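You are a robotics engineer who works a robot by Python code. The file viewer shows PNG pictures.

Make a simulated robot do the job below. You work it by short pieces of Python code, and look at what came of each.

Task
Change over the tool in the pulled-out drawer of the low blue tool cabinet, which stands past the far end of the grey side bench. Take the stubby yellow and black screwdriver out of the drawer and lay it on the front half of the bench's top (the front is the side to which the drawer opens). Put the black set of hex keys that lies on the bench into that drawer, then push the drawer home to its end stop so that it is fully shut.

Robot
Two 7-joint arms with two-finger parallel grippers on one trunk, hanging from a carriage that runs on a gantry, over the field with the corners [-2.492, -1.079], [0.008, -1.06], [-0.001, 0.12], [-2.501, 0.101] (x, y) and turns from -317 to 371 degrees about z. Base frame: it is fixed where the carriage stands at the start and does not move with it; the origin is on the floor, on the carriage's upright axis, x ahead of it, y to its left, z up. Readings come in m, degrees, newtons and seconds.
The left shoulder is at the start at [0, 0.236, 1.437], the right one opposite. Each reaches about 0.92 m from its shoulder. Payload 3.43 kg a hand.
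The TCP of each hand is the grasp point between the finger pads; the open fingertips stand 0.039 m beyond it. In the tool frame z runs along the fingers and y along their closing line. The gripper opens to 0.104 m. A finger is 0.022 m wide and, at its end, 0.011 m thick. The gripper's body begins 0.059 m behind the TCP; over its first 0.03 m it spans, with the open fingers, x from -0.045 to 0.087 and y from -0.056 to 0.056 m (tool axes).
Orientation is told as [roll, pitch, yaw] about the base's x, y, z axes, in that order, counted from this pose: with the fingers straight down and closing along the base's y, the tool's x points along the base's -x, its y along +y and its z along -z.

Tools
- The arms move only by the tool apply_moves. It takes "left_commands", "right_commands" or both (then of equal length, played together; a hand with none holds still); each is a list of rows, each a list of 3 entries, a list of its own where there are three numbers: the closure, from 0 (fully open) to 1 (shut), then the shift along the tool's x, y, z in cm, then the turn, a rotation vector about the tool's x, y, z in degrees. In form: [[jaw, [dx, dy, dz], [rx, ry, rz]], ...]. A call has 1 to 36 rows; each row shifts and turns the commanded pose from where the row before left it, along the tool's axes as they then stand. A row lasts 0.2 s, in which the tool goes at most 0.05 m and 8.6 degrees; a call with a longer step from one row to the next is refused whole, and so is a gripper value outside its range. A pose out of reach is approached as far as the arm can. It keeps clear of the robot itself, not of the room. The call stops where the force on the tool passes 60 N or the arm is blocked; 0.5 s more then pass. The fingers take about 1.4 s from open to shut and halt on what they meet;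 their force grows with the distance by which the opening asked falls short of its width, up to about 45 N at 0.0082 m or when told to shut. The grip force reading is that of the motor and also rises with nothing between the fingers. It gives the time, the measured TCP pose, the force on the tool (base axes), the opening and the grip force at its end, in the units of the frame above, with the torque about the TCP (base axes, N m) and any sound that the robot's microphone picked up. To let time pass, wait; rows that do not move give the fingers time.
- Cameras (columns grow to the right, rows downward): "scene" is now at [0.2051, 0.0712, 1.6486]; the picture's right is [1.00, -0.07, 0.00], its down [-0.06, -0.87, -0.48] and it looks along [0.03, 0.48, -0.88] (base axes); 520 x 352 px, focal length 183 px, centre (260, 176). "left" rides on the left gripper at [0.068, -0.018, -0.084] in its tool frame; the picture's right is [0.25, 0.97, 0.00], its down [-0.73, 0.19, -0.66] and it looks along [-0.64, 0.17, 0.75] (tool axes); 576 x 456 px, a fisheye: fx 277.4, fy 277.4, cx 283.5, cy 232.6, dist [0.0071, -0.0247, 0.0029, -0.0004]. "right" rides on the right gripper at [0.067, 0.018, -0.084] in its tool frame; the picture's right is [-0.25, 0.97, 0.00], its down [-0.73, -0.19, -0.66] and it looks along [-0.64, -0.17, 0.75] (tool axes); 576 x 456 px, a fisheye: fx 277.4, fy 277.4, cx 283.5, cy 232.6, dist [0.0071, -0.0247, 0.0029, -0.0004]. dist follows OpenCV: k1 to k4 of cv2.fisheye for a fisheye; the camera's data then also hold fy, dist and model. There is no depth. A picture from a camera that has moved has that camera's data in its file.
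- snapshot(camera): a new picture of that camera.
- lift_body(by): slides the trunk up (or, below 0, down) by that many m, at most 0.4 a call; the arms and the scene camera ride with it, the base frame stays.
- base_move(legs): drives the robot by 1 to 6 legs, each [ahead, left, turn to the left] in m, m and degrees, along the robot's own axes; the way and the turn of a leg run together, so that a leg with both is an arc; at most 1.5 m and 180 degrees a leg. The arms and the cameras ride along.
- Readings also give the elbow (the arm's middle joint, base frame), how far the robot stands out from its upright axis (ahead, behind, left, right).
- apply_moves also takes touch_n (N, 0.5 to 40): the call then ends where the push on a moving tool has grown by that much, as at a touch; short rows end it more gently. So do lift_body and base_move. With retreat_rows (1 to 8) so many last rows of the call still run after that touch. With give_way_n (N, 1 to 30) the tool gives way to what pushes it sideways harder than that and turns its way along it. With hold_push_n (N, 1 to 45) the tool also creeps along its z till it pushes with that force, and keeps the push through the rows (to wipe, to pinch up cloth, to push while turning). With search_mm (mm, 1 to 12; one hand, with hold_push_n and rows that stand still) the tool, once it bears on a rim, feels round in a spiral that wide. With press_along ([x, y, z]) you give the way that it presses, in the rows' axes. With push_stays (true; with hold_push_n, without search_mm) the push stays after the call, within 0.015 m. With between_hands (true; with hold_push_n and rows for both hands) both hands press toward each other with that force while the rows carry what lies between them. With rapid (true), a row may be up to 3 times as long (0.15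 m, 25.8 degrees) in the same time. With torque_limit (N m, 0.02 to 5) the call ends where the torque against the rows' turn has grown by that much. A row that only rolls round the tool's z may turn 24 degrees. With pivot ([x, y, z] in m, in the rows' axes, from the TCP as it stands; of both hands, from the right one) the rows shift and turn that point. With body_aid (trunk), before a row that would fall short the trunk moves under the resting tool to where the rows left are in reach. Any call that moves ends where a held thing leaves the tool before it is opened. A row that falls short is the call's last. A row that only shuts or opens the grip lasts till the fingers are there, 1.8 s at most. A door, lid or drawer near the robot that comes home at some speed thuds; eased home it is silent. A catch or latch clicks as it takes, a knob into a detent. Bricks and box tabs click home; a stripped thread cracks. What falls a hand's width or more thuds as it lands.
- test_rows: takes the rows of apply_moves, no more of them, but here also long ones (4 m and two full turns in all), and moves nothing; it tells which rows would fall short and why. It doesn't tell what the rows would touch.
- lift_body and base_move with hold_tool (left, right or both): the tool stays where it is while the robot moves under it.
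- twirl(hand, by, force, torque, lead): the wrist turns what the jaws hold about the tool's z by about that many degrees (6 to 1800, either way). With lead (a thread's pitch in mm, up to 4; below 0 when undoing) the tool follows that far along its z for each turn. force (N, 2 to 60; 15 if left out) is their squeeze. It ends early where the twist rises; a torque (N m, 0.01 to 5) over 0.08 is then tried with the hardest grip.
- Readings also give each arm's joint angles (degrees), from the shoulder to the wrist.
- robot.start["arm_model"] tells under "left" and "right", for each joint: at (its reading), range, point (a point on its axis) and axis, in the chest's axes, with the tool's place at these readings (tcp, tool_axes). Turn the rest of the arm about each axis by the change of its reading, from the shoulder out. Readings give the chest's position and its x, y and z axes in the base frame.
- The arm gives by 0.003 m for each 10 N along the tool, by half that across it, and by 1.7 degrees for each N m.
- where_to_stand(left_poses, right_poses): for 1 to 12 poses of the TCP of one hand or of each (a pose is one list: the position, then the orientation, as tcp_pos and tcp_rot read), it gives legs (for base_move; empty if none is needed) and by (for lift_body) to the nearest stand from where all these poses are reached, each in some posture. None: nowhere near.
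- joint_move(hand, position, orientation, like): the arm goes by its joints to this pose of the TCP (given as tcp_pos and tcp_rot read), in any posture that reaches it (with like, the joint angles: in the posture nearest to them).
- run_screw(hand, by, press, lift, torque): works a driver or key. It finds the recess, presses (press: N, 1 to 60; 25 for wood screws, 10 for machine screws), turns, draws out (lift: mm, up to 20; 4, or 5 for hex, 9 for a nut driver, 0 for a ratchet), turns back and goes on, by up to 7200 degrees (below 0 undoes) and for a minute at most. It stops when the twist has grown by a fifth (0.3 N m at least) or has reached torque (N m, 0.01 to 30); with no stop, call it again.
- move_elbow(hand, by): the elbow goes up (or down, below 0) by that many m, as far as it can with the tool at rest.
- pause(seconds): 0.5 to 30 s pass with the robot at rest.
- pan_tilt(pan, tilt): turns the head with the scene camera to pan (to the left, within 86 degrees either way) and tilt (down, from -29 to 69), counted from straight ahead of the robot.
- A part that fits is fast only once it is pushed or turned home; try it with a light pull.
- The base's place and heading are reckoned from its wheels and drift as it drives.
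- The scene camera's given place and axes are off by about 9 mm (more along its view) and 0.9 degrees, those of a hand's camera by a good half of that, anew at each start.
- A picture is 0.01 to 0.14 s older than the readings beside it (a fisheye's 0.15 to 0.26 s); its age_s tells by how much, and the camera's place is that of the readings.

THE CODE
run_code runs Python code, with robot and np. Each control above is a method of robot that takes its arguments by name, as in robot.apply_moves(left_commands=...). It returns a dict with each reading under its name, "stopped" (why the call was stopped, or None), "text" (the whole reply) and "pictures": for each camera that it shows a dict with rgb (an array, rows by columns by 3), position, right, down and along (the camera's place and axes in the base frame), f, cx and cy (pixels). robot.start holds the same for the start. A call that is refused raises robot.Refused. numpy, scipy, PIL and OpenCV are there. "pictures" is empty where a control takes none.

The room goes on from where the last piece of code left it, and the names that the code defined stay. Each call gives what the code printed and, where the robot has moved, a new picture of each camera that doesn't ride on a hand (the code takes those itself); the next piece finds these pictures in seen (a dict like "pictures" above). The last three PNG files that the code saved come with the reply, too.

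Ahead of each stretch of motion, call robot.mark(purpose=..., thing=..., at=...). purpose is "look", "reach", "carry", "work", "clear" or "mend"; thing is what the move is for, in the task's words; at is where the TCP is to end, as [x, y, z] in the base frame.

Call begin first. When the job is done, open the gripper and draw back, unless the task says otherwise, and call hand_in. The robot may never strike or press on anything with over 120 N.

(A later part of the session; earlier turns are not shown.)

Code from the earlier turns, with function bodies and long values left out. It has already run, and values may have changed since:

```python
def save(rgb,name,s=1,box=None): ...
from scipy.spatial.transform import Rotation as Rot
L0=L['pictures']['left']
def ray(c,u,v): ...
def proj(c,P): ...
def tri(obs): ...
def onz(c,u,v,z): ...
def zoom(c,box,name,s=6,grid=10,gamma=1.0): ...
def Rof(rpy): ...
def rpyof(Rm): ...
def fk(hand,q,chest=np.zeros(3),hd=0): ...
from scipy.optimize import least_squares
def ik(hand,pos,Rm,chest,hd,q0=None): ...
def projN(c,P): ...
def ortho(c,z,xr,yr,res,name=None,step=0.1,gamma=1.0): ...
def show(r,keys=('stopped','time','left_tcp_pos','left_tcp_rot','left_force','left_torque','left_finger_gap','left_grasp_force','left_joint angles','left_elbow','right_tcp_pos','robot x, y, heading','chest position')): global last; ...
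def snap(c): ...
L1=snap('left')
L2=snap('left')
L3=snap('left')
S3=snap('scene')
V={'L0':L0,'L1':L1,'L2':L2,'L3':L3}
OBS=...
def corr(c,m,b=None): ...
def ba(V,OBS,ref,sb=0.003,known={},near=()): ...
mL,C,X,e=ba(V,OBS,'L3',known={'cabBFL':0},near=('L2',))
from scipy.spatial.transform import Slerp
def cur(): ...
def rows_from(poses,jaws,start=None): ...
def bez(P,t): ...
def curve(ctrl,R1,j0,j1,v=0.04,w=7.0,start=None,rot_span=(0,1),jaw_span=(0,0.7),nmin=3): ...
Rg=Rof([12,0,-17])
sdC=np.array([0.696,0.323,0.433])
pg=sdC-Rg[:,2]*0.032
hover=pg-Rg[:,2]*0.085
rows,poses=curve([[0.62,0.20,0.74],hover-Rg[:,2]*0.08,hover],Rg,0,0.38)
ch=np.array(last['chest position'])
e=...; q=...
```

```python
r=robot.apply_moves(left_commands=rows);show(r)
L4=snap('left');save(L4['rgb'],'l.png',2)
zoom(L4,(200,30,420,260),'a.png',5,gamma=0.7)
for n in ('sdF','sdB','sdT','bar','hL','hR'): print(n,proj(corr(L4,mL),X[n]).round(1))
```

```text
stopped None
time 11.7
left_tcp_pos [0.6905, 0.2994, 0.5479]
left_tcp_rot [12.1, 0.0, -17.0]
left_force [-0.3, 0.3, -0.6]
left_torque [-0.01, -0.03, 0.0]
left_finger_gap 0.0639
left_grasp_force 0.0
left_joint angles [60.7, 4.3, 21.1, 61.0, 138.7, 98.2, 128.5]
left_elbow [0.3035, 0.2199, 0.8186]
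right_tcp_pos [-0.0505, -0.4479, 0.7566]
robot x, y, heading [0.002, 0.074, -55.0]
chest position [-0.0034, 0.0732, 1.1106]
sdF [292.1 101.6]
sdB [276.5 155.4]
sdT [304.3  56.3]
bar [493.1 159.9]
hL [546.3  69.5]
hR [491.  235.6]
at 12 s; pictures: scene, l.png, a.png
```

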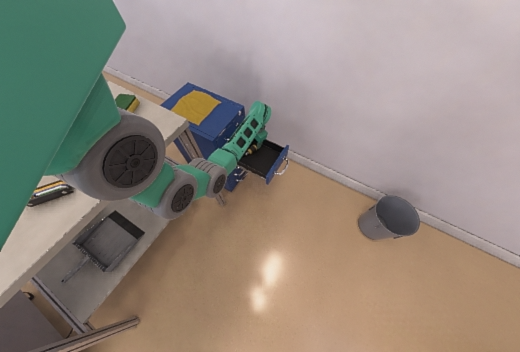

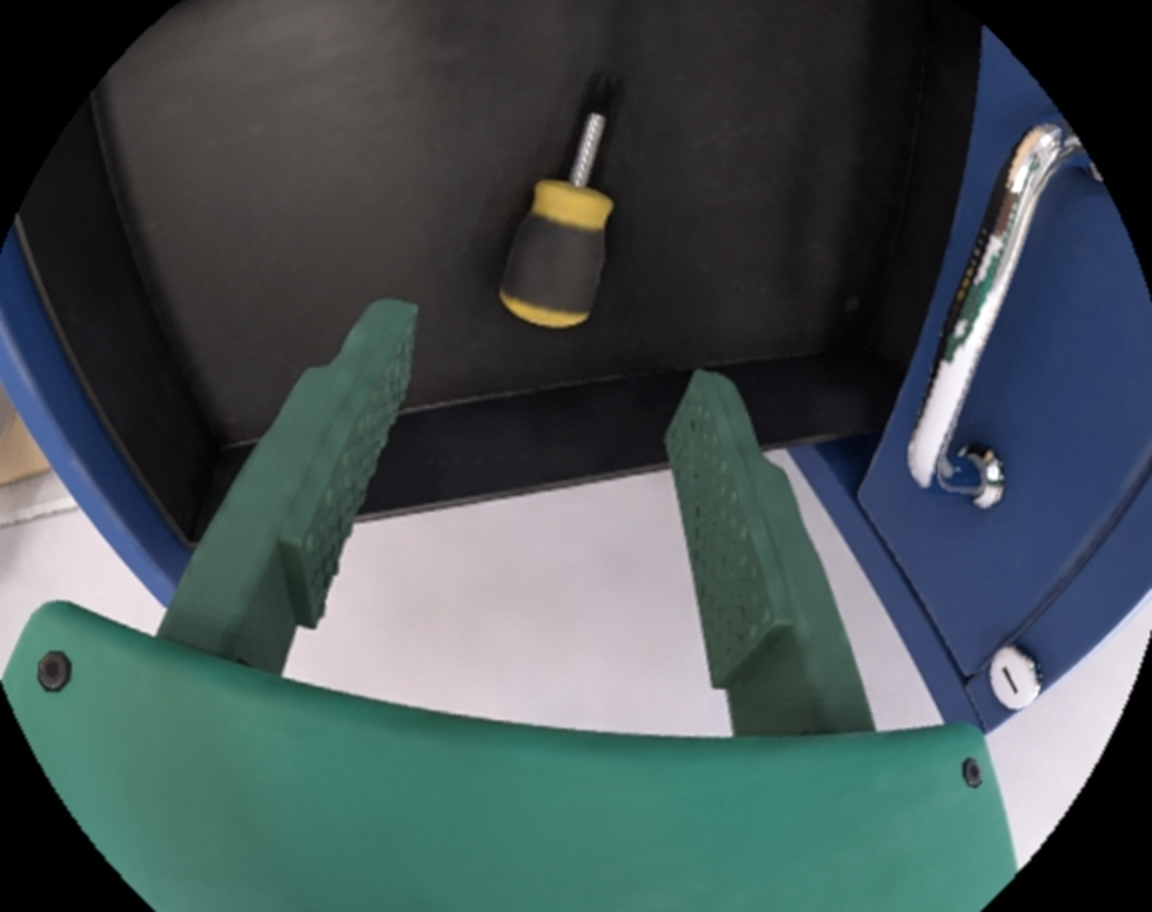

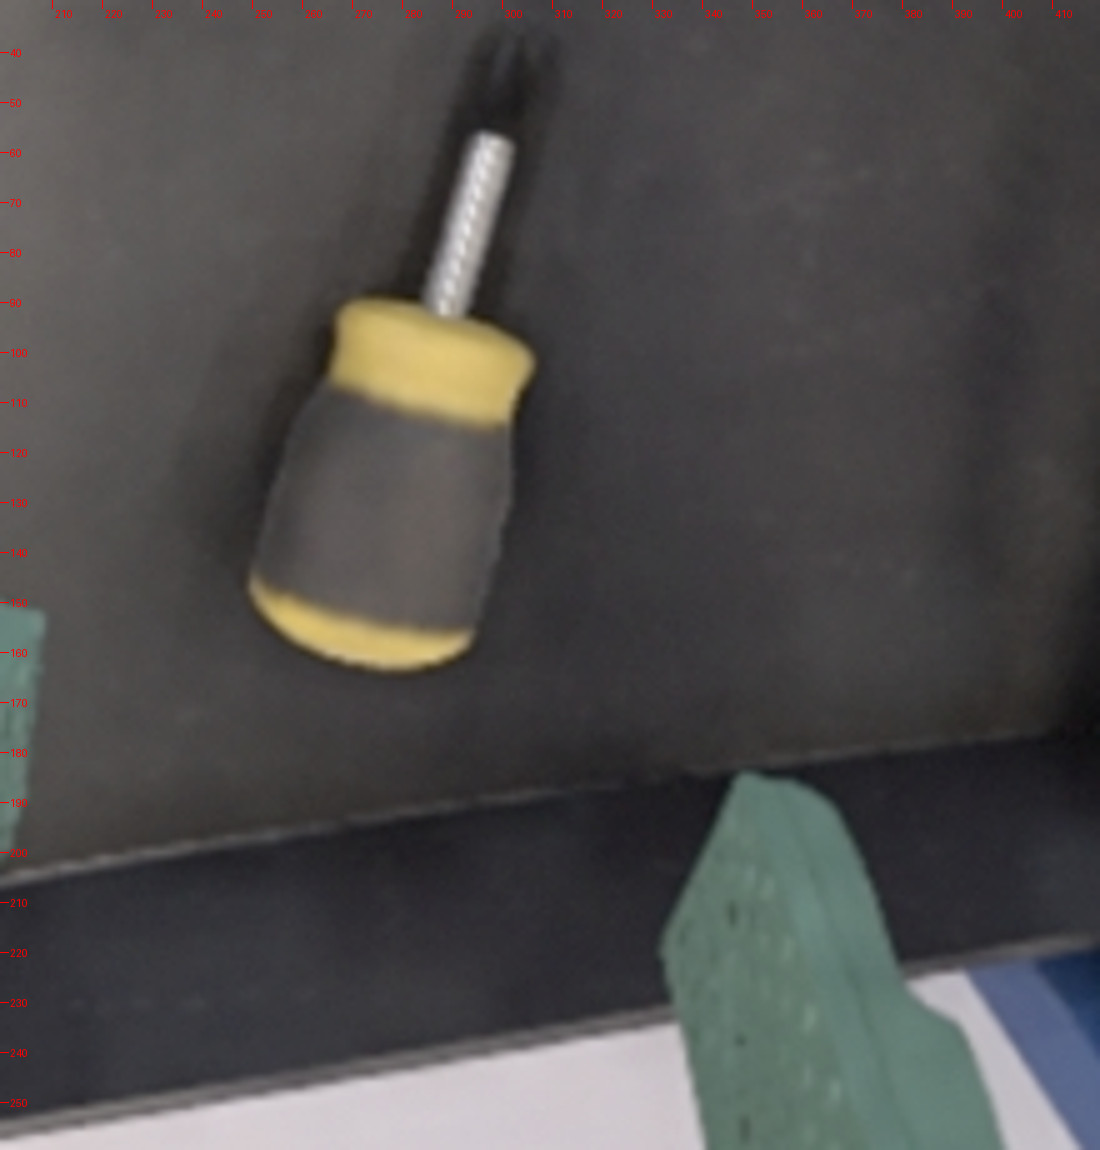

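```python
V['L4']=L4
for n,uv in {'sdF':(286,101.5),'sdB':(273,158),'sdT':(298,57),'hR':(493,238),'lock':(507,338.5),'flo':(110,224)}.items(): OBS[n]['L4']=uv
mL,C,X,e=ba(V,OBS,'L4',known={'cabBFL':0},near=('L2','L3'))
print(mL.round(4),e)
for n in X: print(n,X[n].round(4))
def toolcam(c,pos,Rm):
    d=dict(c);d['position']=Rm.T@(c['position']-pos)
    for k in ('right','down','along'): d[k]=Rm.T@np.array(c[k])
    return d
TC=toolcam(corr(L4,mL),*cur())
def ony(c,u,v,y):
    o,d=ray(c,u,v);return (o+d*(y-o[1])/d[1]).round(4)
print('open',ony(TC,380,187.5,0.052),ony(TC,364,218.5,0.052),ony(TC,171.5,139.5,-0.052),ony(TC,170,175,-0.052))
print('0.064',ony(TC,348,184,0.032),ony(TC,331.5,219.5,0.032),ony(TC,208.3,151.5,-0.032))
for z in (0.431,0.436): print(onz(C['L4'],249.5,146,z),onz(C['L4'],294.5,155,z),onz(C['L4'],266.5,93,z),onz(C['L4'],306.5,102,z))
for z in (0.415,0.42,0.425): print('floor edge',z,onz(C['L4'],200,206,z),onz(C['L4'],400,176.5,z),onz(C['L3'],422.5,163.1,z),onz(C['L3'],527,93,z),onz(C['L1'],300,175,z))
```

```text
[ 0.0023  0.0022  0.0031  0.0054 -0.0034  0.0024] 0.4965160090069705
sdF [0.6791 0.3269 0.4358]
sdB [0.7187 0.3135 0.4445]
sdT [0.6473 0.3371 0.4321]
cabTFR [0.8093 0.4355 0.6196]
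drTR [0.7855 0.134  0.5   ]
drTL [0.5574 0.1327 0.4953]
hL [0.6145 0.434  0.5468]
hR [0.7245 0.4343 0.5548]
bar [0.666  0.3931 0.5539]
lock [0.7606 0.4319 0.6108]
cabBFL [ 5.311e-01  4.365e-01 -1.000e-04]
flo [0.7692 0.1529 0.4215]
bench [0.448  0.4137 0.8427]
dhL [0.6144 0.1304 0.4529]
dhR [0.7152 0.129  0.4718]
open [0.0076 0.052  0.0381] [-0.0135  0.052   0.0378] [ 0.013 -0.052  0.028] [-0.0055 -0.052   0.0281]
0.064 [0.0077 0.032  0.0319] [-0.0152  0.032   0.0324] [ 0.0173 -0.032   0.0138]
[0.7131 0.2981 0.431 ] [0.7264 0.3331 0.431 ] [0.6726 0.314  0.431 ] [0.6822 0.343  0.431 ]
[0.7107 0.2979 0.436 ] [0.7236 0.332  0.436 ] [0.6712 0.3134 0.436 ] [0.6806 0.3416 0.436 ]
floor edge 0.415 [0.7736 0.2458 0.415 ] [0.7729 0.4529 0.415 ] [0.7762 0.1631 0.415 ] [0.7734 0.4573 0.415 ] [0.7817 0.3205 0.415 ]
floor edge 0.42 [0.7699 0.2468 0.42  ] [0.7692 0.4489 0.42  ] [0.7725 0.1624 0.42  ] [0.7697 0.4531 0.42  ] [0.7789 0.3204 0.42  ]
floor edge 0.425 [0.7662 0.2478 0.425 ] [0.7655 0.445  0.425 ] [0.7687 0.1616 0.425 ] [0.7661 0.449  0.425 ] [0.7761 0.3204 0.425 ]
at 12 s; pictures: none, as the robot has not moved
```

```python
Rg=Rof([9,0,-18.5]);sdC=np.array([0.7005,0.3198,0.436])
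pg=sdC-Rg[:,2]*0.030
robot.mark(purpose='reach',thing='stubby yellow and black screwdriver',at=pg.round(3).tolist())
rows,_=curve([pg-Rg[:,2]*0.04,pg],Rg,0.38,0.44,v=0.02,rot_span=(0,0.6))
r=robot.apply_moves(left_commands=rows);show(r)
L5=snap('left');save(L5['rgb'],'a.png',2)
if r['stopped'] is None and np.linalg.norm(r['left_force'])<6:
    r=robot.apply_moves(left_commands=[[0.78,[0,0,0],[0,0,0]]]);show(r)
    L6=snap('left');save(L6['rgb'],'l.png',2)
```

```text
stopped None
time 13.3
left_tcp_pos [0.6971, 0.3161, 0.4655]
left_tcp_rot [8.8, -0.1, -18.3]
left_force [0.2, -0.4, 0.0]
left_torque [0.0, 0.01, 0.02]
left_finger_gap 0.0576
left_grasp_force 0.1
left_joint angles [63.8, 17.4, 9.7, 44.9, 148.6, 80.6, 132.6]
left_elbow [0.343, 0.2325, 0.8255]
right_tcp_pos [-0.0503, -0.4477, 0.7565]
robot x, y, heading [0.002, 0.074, -55.0]
chest position [-0.0032, 0.0733, 1.1106]
stopped None
time 14.5
left_tcp_pos [0.6971, 0.3163, 0.4655]
left_tcp_rot [8.8, -0.1, -18.3]
left_force [0.8, 0.7, 0.6]
left_torque [0.04, 0.01, 0.0]
left_finger_gap 0.0341
left_grasp_force 44.1
left_joint angles [63.9, 17.5, 9.7, 44.9, 148.6, 80.6, 132.6]
left_elbow [0.343, 0.2325, 0.8255]
right_tcp_pos [-0.0504, -0.4478, 0.7565]
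robot x, y, heading [0.002, 0.074, -55.0]
chest position [-0.0033, 0.0733, 1.1106]
at 15 s; pictures: scene, a.png, l.png
```

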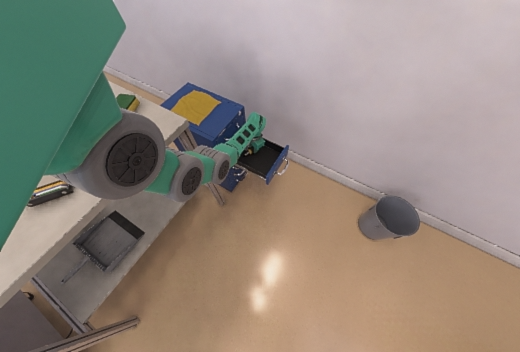

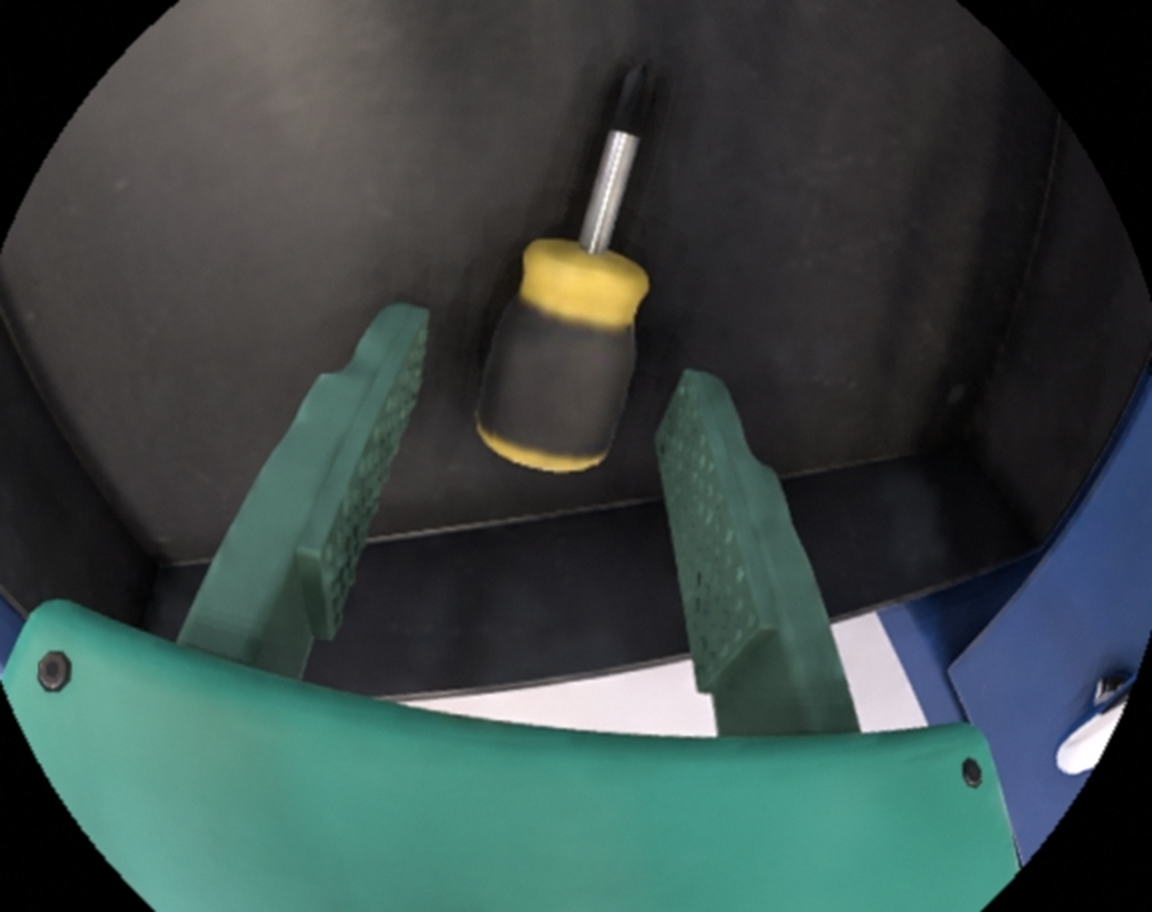

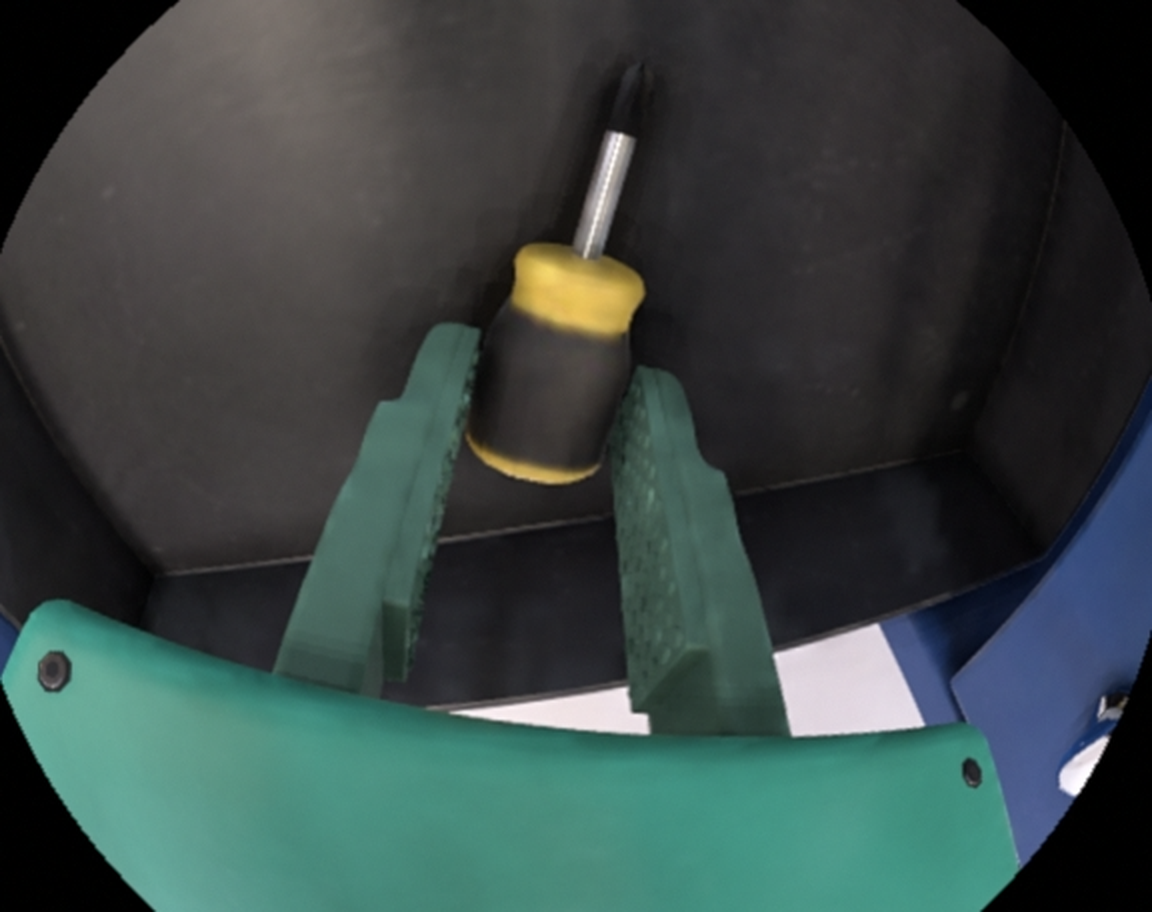

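```python
S6=snap('scene')
zoom(S6,(15,165,95,220),'a.png',13,gamma=0.8)
ortho(S6,0.865,(-0.15,0.5),(0.35,0.75),0.0006,'b.png',0.05)
for b,hd in (((-0.17,-0.02),-5),((-0.25,0.0),-10),((-0.28,0.04),-20),((-0.2,0.0),-20)):
    ch=np.array([b[0],b[1],1.44])
    for P_,yaw in (((0.22,0.5,0.90),-20),((0.05,0.54,0.88),-35),((0.05,0.54,0.98),-35)):
        q,e=ik('left',np.array(P_),Rof([0,0,yaw]),ch,hd,[60,-20,50,80,125,130,120]);print(b,hd,P_,q,e,fk('left',q,ch,hd)[0][3].round(2))
```

```text
(-0.17, -0.02) -5 (0.22, 0.5, 0.9) [ 42.6  -7.2  35.9  60.7 145.1 108.7  87.5] 0.0 [-0.08  0.27  1.16]
(-0.17, -0.02) -5 (0.05, 0.54, 0.88) [ 63.5 -26.1  41.1  72.6 146.4 106.   53. ] 0.0 [-0.15  0.22  1.15]
(-0.17, -0.02) -5 (0.05, 0.54, 0.98) [ 63.5 -33.5  54.6  78.7 136.8 124.   43.3] 0.0 [-0.15  0.22  1.17]
(-0.25, 0.0) -10 (0.22, 0.5, 0.9) [ 42.    3.1  31.2  53.6 146.2 106.5  94.2] 0.0 [-0.1   0.3   1.17]
(-0.25, 0.0) -10 (0.05, 0.54, 0.88) [ 59.9 -21.4  39.7  69.3 146.4 106.1  61.5] 0.0 [-0.19  0.25  1.15]
(-0.25, 0.0) -10 (0.05, 0.54, 0.98) [ 59.9 -28.4  53.1  75.2 136.6 124.3  51.7] 0.0 [-0.19  0.25  1.17]
(-0.28, 0.04) -20 (0.22, 0.5, 0.9) [ 49.6  -3.   33.8  58.2 145.4 108.   95.8] 0.0 [-0.11  0.31  1.16]
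(-0.28, 0.04) -20 (0.05, 0.54, 0.88) [ 68.1 -27.4  40.6  74.4 146.3 106.2  63.2] 0.0 [-0.2   0.26  1.15]
(-0.28, 0.04) -20 (0.05, 0.54, 0.98) [ 68.2 -34.5  53.5  81.1 136.5 124.4  53.3] 0.0 [-0.2   0.26  1.17]
(-0.2, 0.0) -20 (0.22, 0.5, 0.9) [ 59.4 -13.8  38.2  65.8 144.6 109.7  85.3] 0.0 [-0.07  0.26  1.15]
(-0.2, 0.0) -20 (0.05, 0.54, 0.88) [ 82.  -30.6  41.8  76.1 146.5 105.7  49.5] 0.0 [-0.13  0.21  1.15]
(-0.2, 0.0) -20 (0.05, 0.54, 0.98) [ 82.  -38.2  55.1  82.6 136.9 123.7  39.9] 0.0 [-0.13  0.21  1.17]
at 15 s; pictures: a.png, b.png
```

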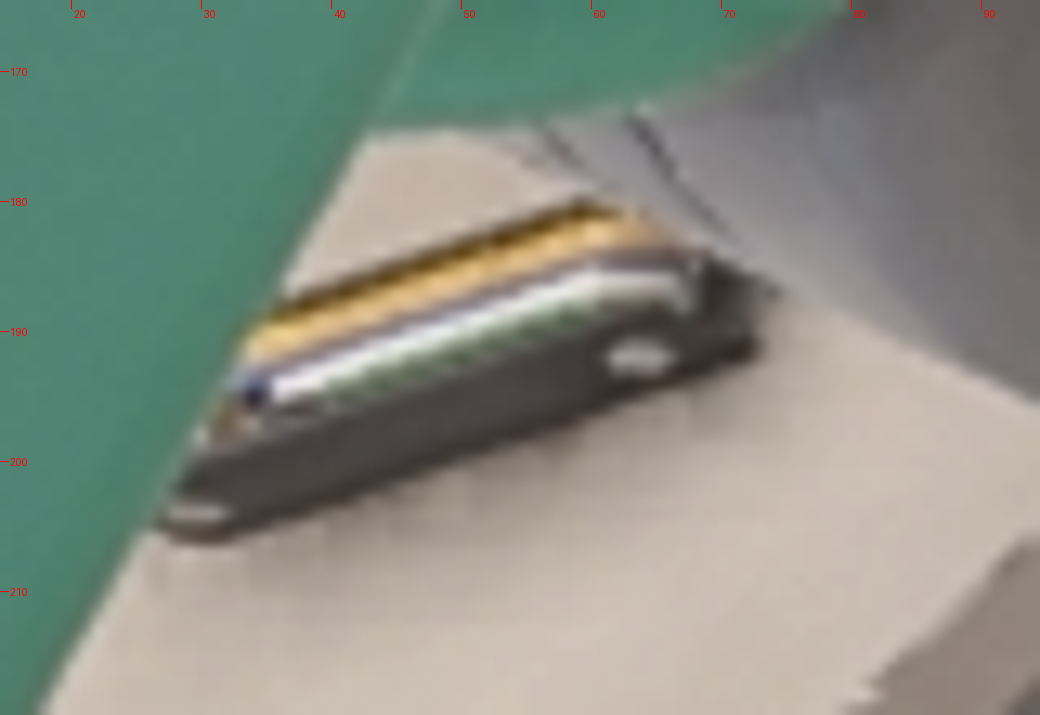

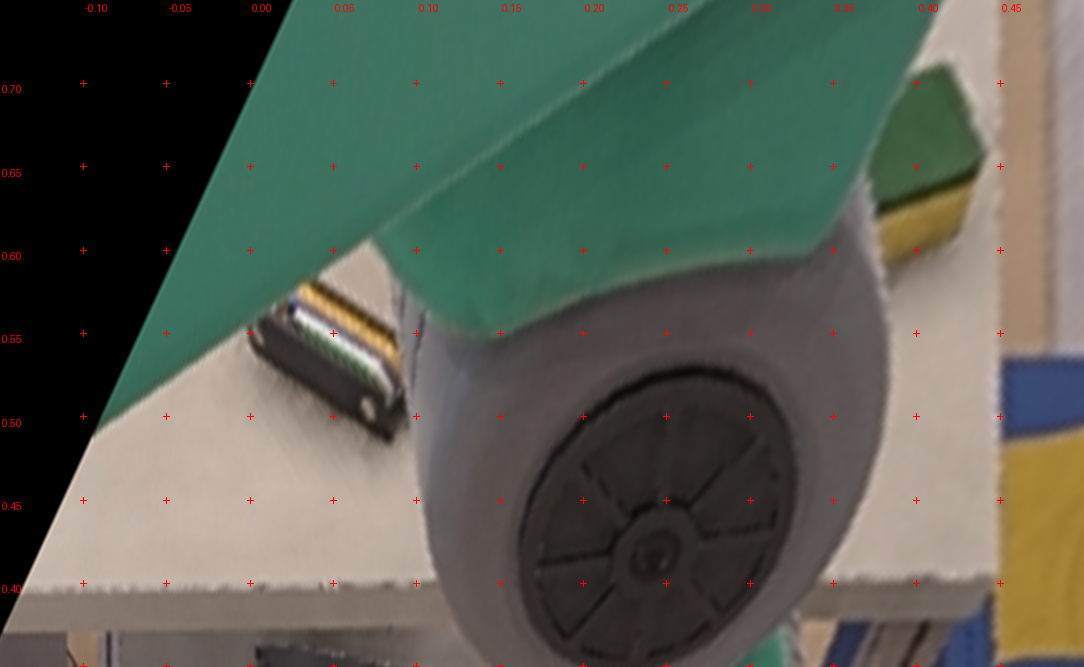

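```python
import time
robot.mark(purpose='carry',thing='stubby yellow and black screwdriver',at=[0.255,0.505,0.895])
p0,Rm=cur()
rows,_=curve([p0-Rm[:,2]*0.14,[0.662,0.174,0.65]],Rof([0,0,-70]),0.78,0.78,v=0.035,w=8,rot_span=(0.22,1))
print(len(rows),robot.test_rows(left_commands=rows)['text'])
r=robot.apply_moves(left_commands=rows);show(r)
if r['stopped'] is None and r['left_finger_gap']>0.03:
    r=robot.lift_body(by=0.33);show(r)
L7=snap('left');save(L7['rgb'],'l.png',2)
```

```text
11 every row is in reach
stopped None
time 17.2
left_tcp_pos [0.6616, 0.1721, 0.6505]
left_tcp_rot [0.1, 0.0, -70.2]
left_force [-0.9, 0.8, -0.3]
left_torque [0.02, -0.01, 0.0]
left_finger_gap 0.0341
left_grasp_force 44.3
left_joint angles [50.7, -6.3, 36.9, 70.0, 136.1, 125.0, 70.2]
left_elbow [0.2855, 0.2021, 0.8319]
right_tcp_pos [-0.0507, -0.4478, 0.7565]
robot x, y, heading [0.002, 0.074, -55.0]
chest position [-0.0041, 0.0727, 1.1136]
stopped None
time 21.7
left_tcp_pos [0.663, 0.1713, 0.9795]
left_tcp_rot [0.2, -0.1, -70.0]
left_force [0.0, 0.2, -0.5]
left_torque [0.0, -0.01, -0.01]
left_finger_gap 0.0341
left_grasp_force 44.8
left_joint angles [50.6, -6.6, 37.7, 69.4, 136.0, 125.1, 70.4]
left_elbow [0.287, 0.2007, 1.1616]
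right_tcp_pos [-0.0515, -0.4491, 1.0867]
robot x, y, heading [0.002, 0.074, -55.0]
chest position [-0.0026, 0.0731, 1.4409]
at 22 s; pictures: scene, l.png
```

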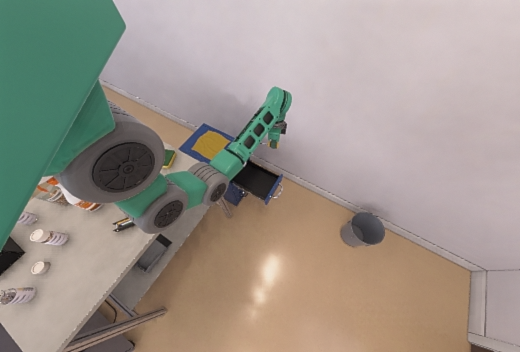

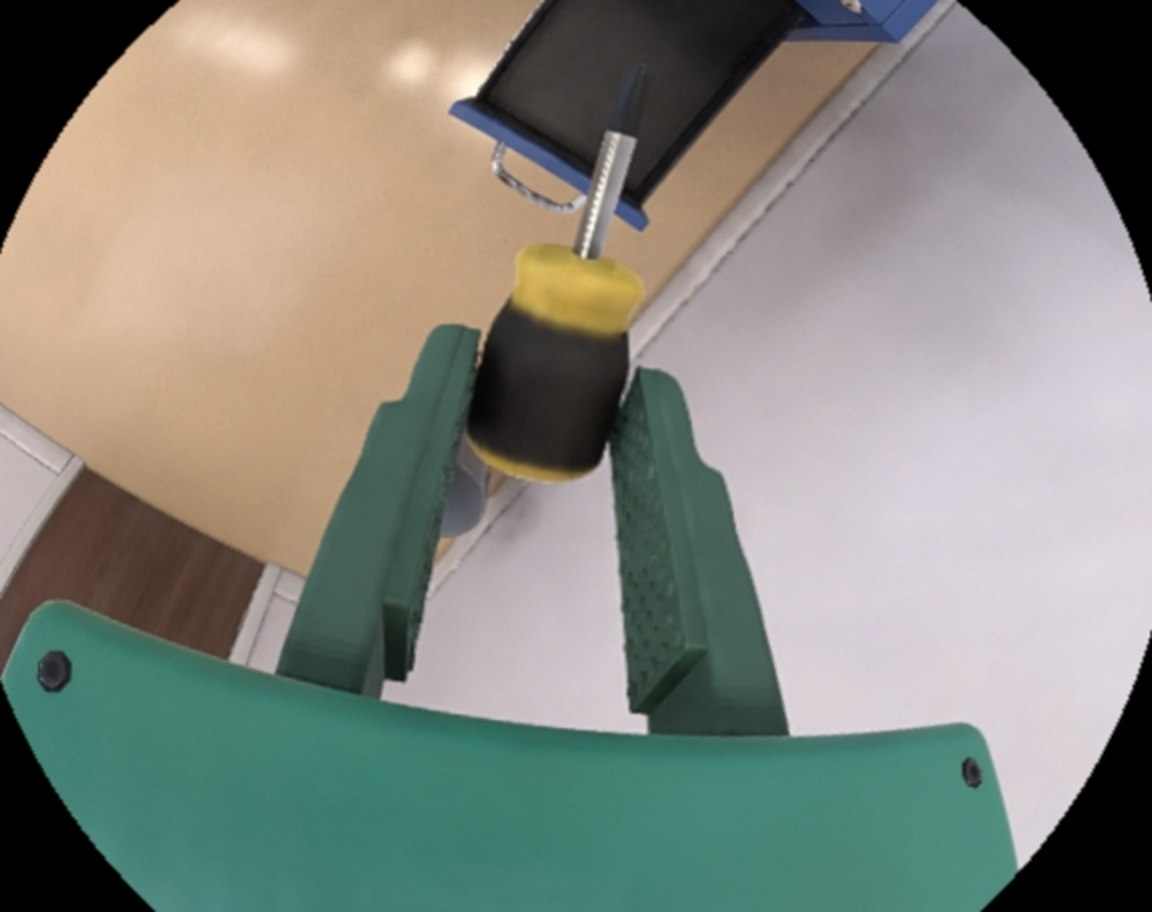

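```python
r=robot.base_move(legs=[[-0.1135,-0.170,40]]);show(r)
time.sleep(0.3)
L8=snap('left');S8=snap('scene');save(L8['rgb'],'l.png',2);save(S8['rgb'],'s.png',3)
```

```text
stopped None
time 24.0
left_tcp_pos [0.2639, 0.4972, 0.981]
left_tcp_rot [0.1, -0.1, -30.9]
left_force [0.1, 0.0, -1.1]
left_torque [-0.01, 0.01, 0.01]
left_finger_gap 0.0341
left_grasp_force 44.6
left_joint angles [50.7, -6.7, 37.8, 69.5, 135.9, 125.3, 70.3]
left_elbow [-0.0455, 0.2805, 1.1624]
right_tcp_pos [0.1016, -0.4325, 1.0877]
robot x, y, heading [-0.1921, 0.0005, -15.9]
chest position [-0.1896, 0.0008, 1.4407]
at 24 s; pictures: scene, l.png, s.png
```

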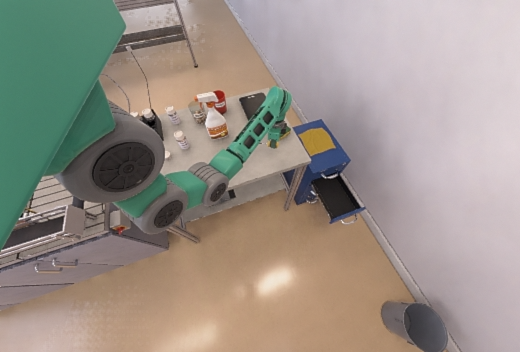

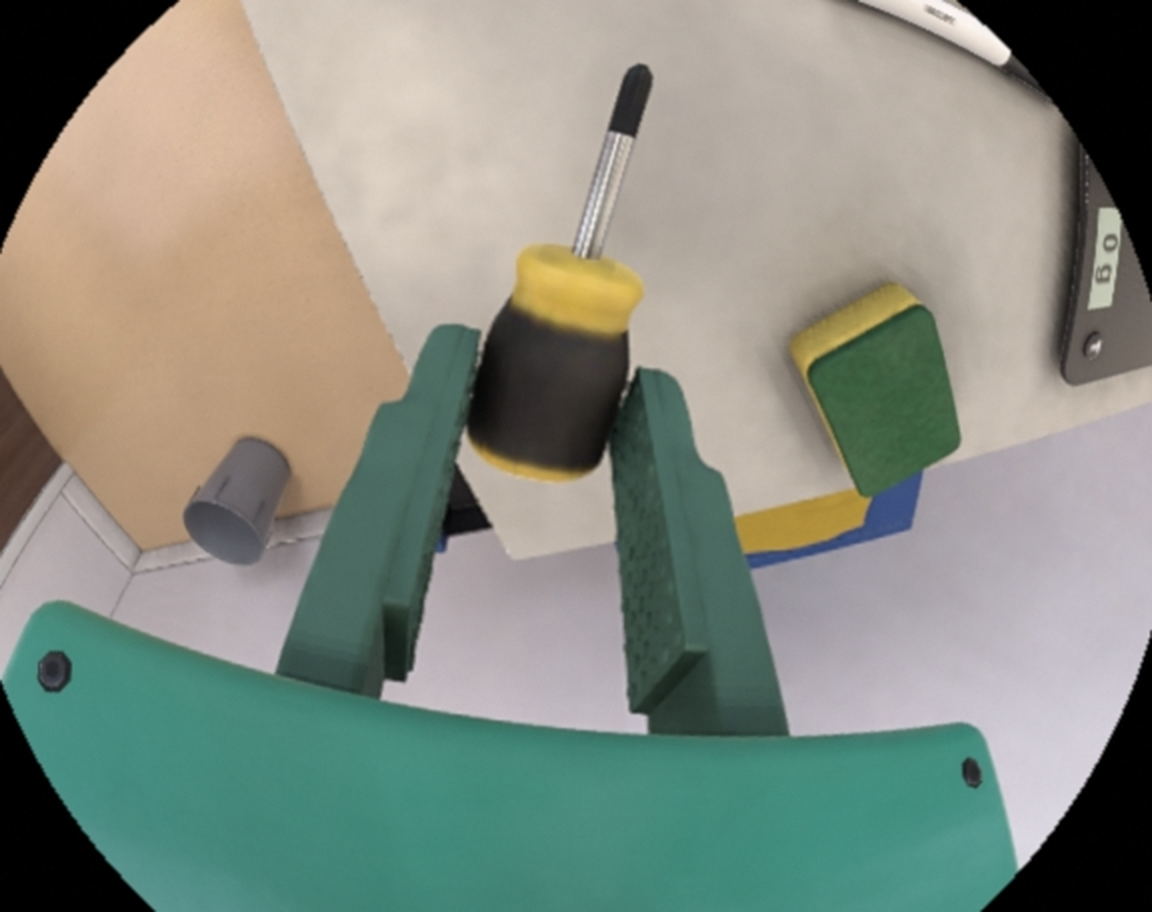

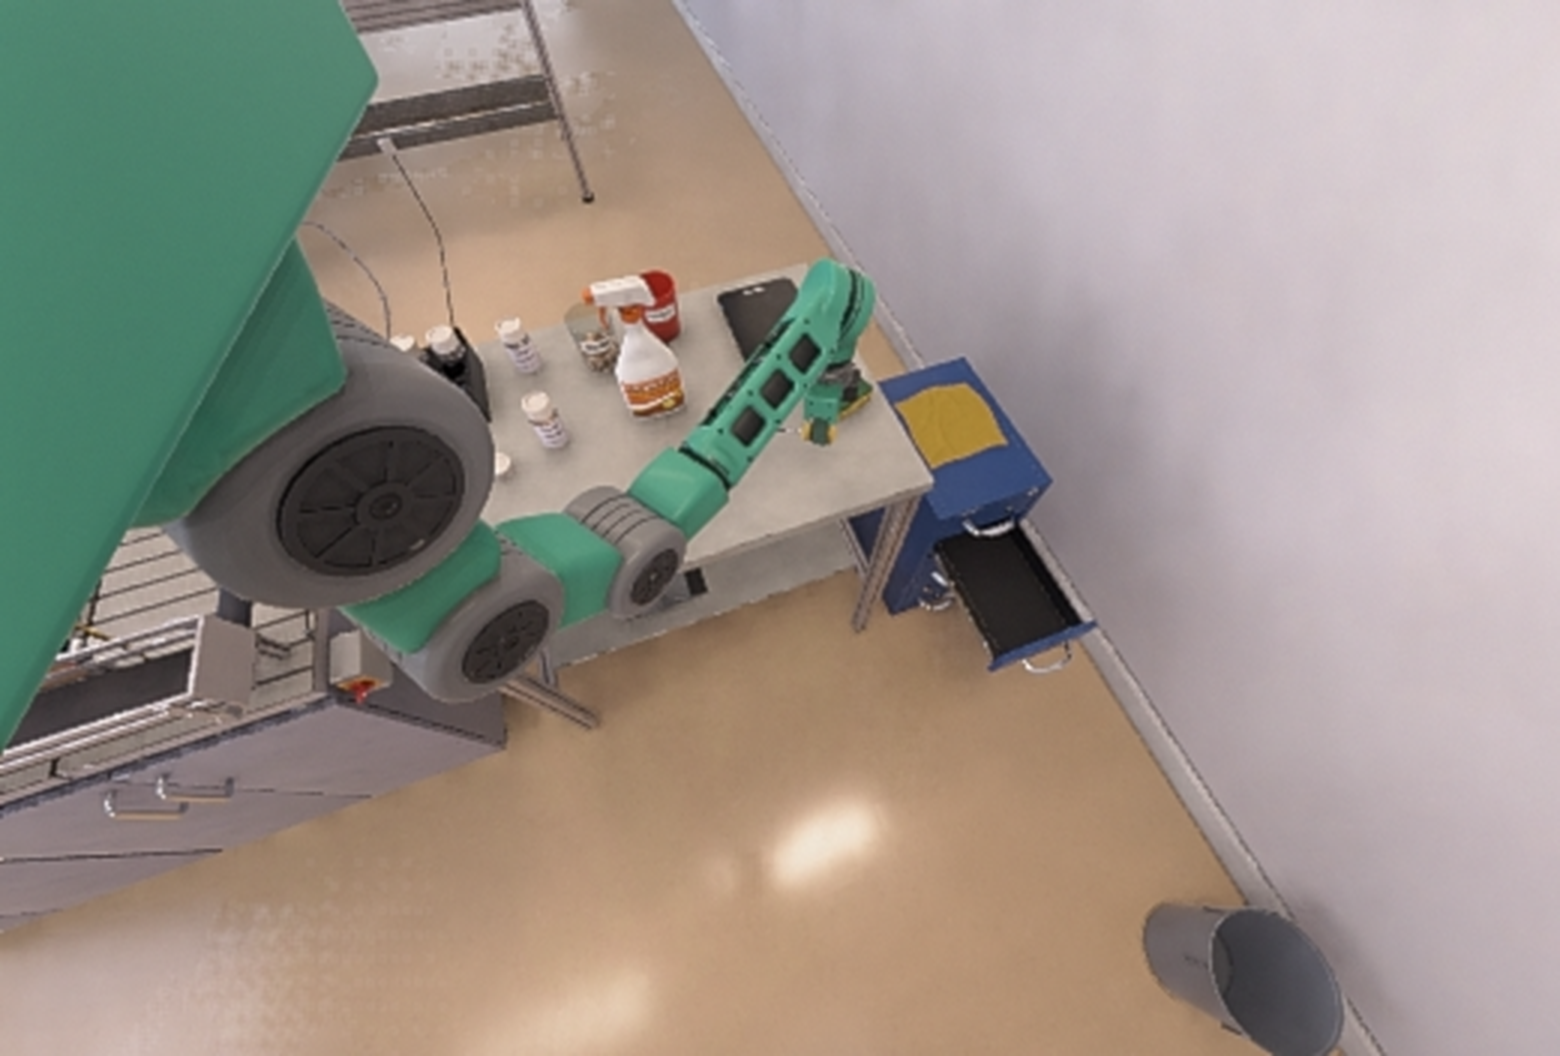

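```python
c8=corr(L8,mL)
print(tri([(C['L0'],261.5,188.9),(C['L1'],373.2,103.8),(c8,255.5,279)]))
print(tri([(C['L0'],490.5,209.7),(c8,546.5,171.5)]))
for z in (0.84,0.85): print(z,onz(c8,120,0,z),onz(c8,204,184,z),onz(c8,255.5,279,z))
```

```text
(array([0.4462, 0.4124, 0.8446]), [0.0015, 0.0012, 0.0025])
(array([0.3617, 0.7821, 0.8663]), [0.0008, 0.0008])
0.84 [0.1109 0.4088 0.84  ] [0.305  0.4093 0.84  ] [0.449  0.4088 0.84  ]
0.85 [0.1149 0.4138 0.85  ] [0.3004 0.4142 0.85  ] [0.4379 0.4137 0.85  ]
at 24 s; pictures: none, as the robot has not moved
```

```python
Rp=Rof([0,0,-32])
robot.mark(purpose='carry',thing='stubby yellow and black screwdriver',at=[0.26,0.515,0.892])
rows,_=curve([[0.26,0.515,0.95],[0.26,0.515,0.906]],Rp,0.78,0.78,v=0.025)
r=robot.apply_moves(left_commands=rows);show(r)
r=robot.apply_moves(left_commands=[[0.78,[0,0,0.25],[0,0,0]]]*10,touch_n=2.5);show(r)
time.sleep(0.3);L9=snap('left');save(L9['rgb'],'l.png',2)
```

```text
stopped None
time 25.2
left_tcp_pos [0.2616, 0.5165, 0.9057]
left_tcp_rot [-0.1, 0.1, -31.9]
left_force [-0.3, -0.3, -0.3]
left_torque [-0.02, -0.01, -0.04]
left_finger_gap 0.0341
left_grasp_force 44.7
left_joint angles [52.6, -0.6, 28.5, 62.6, 144.2, 110.4, 75.6]
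left_elbow [-0.0423, 0.2939, 1.1532]
right_tcp_pos [0.1011, -0.4327, 1.0877]
robot x, y, heading [-0.1924, 0.0004, -15.9]
chest position [-0.1901, 0.0006, 1.4407]
stopped stopped in row 10 (left hand): the force on the tool changed by as much as was asked; the commanded pose now lies on the row's line, as far along as the tool got
time 27.7
left_tcp_pos [0.2585, 0.5167, 0.8859]
left_tcp_rot [0.0, 0.1, -31.9]
left_force [-0.2, -0.4, -0.3]
left_torque [-0.02, 0.01, 0.0]
left_finger_gap 0.0341
left_grasp_force 45.0
left_joint angles [52.8, 0.3, 26.4, 61.1, 146.1, 106.6, 77.4]
left_elbow [-0.04, 0.2914, 1.1504]
right_tcp_pos [0.1013, -0.4326, 1.0877]
robot x, y, heading [-0.1924, 0.0004, -15.9]
chest position [-0.19, 0.0007, 1.4407]
at 28 s; pictures: scene, l.png
```

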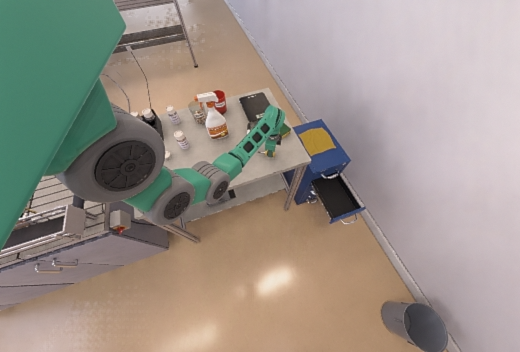

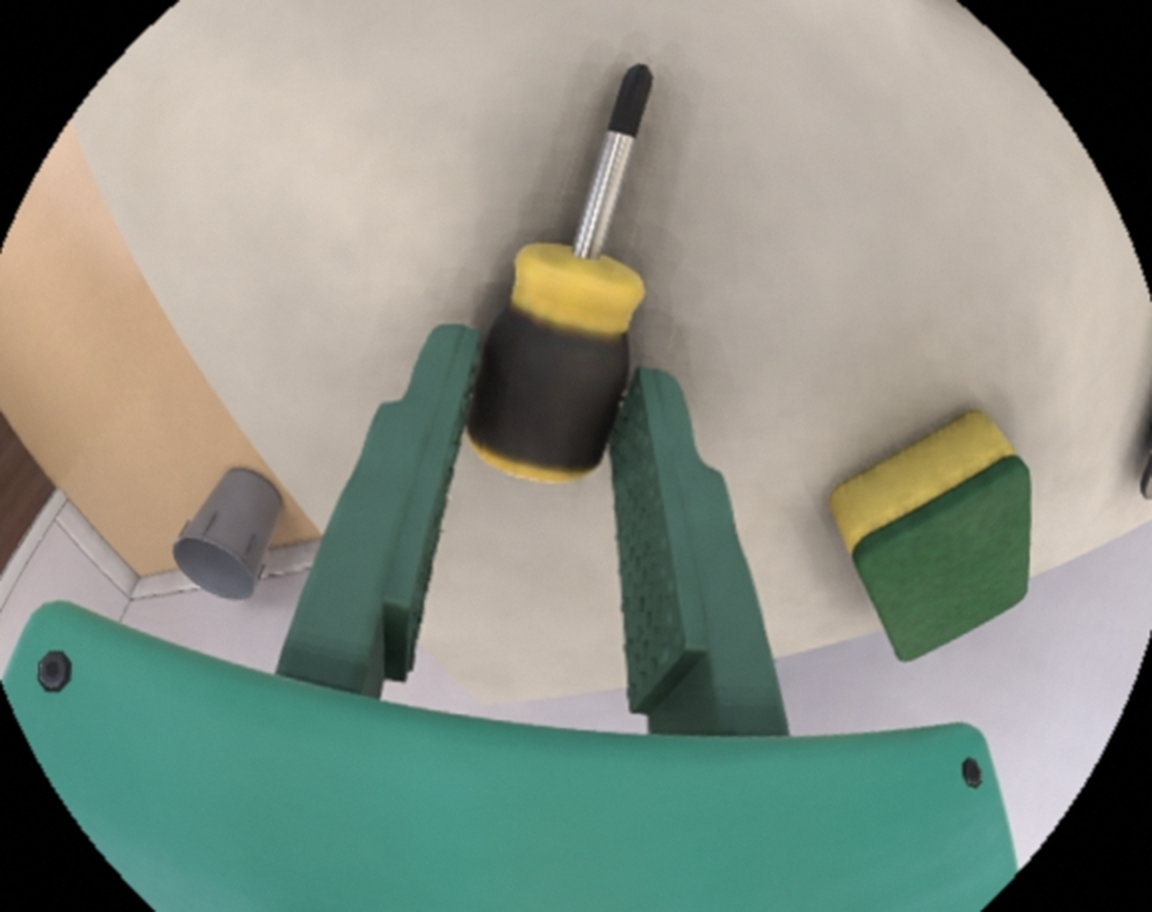

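```python
robot.mark(purpose='clear',thing='stubby yellow and black screwdriver',at=[0.25,0.517,0.93])
r=robot.apply_moves(left_commands=[[0.34,[0,0,0],[0,0,0]]]);show(r)
L10=snap('left');save(L10['rgb'],'a.png',1.5)
robot.mark(purpose='reach',thing='black set of hex keys',at=[0.05,0.54,0.885])
p0,Rm=cur()
rows,poses=curve([p0+[0,0,0.10],[0.16,0.53,1.0],[0.07,0.535,0.99],[0.05,0.54,0.955]],Rof([0,0,-36]),0.34,0.34,v=0.04)
print([p_.round(3).tolist() for p_,_ in poses])
r=robot.apply_moves(left_commands=rows);show(r)
time.sleep(0.3);L11=snap('left');save(L11['rgb'],'l.png',2)
S11=snap('scene');zoom(S11,(170,90,330,210),'s.png',7)
```

```text
stopped None
time 28.6
left_tcp_pos [0.2596, 0.5161, 0.8861]
left_tcp_rot [0.0, 0.1, -31.9]
left_force [0.1, -0.2, 0.6]
left_torque [0.02, -0.03, -0.04]
left_finger_gap 0.0689
left_grasp_force 0.1
left_joint angles [52.7, 0.4, 26.3, 61.0, 146.2, 106.5, 77.5]
left_elbow [-0.04, 0.2914, 1.1504]
right_tcp_pos [0.1012, -0.4325, 1.0877]
robot x, y, heading [-0.1924, 0.0004, -15.9]
chest position [-0.19, 0.0007, 1.4407]
[[0.258, 0.516, 0.905], [0.25, 0.517, 0.931], [0.229, 0.52, 0.957], [0.196, 0.524, 0.976], [0.159, 0.528, 0.984], [0.121, 0.532, 0.985], [0.088, 0.535, 0.979], [0.063, 0.538, 0.968], [0.05, 0.54, 0.955]]
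stopped None
time 31.0
left_tcp_pos [0.0488, 0.5402, 0.9542]
left_tcp_rot [0.0, -0.2, -35.9]
left_force [0.2, 0.5, 1.2]
left_torque [-0.04, 0.01, -0.01]
left_finger_gap 0.0693
left_grasp_force 0.0
left_joint angles [76.8, -31.1, 40.6, 89.0, 138.1, 122.0, 41.1]
left_elbow [-0.1358, 0.2095, 1.1491]
right_tcp_pos [0.1013, -0.4325, 1.0877]
robot x, y, heading [-0.1924, 0.0004, -15.9]
chest position [-0.19, 0.0007, 1.4407]
at 31 s; pictures: scene, a.png, l.png, s.png
```

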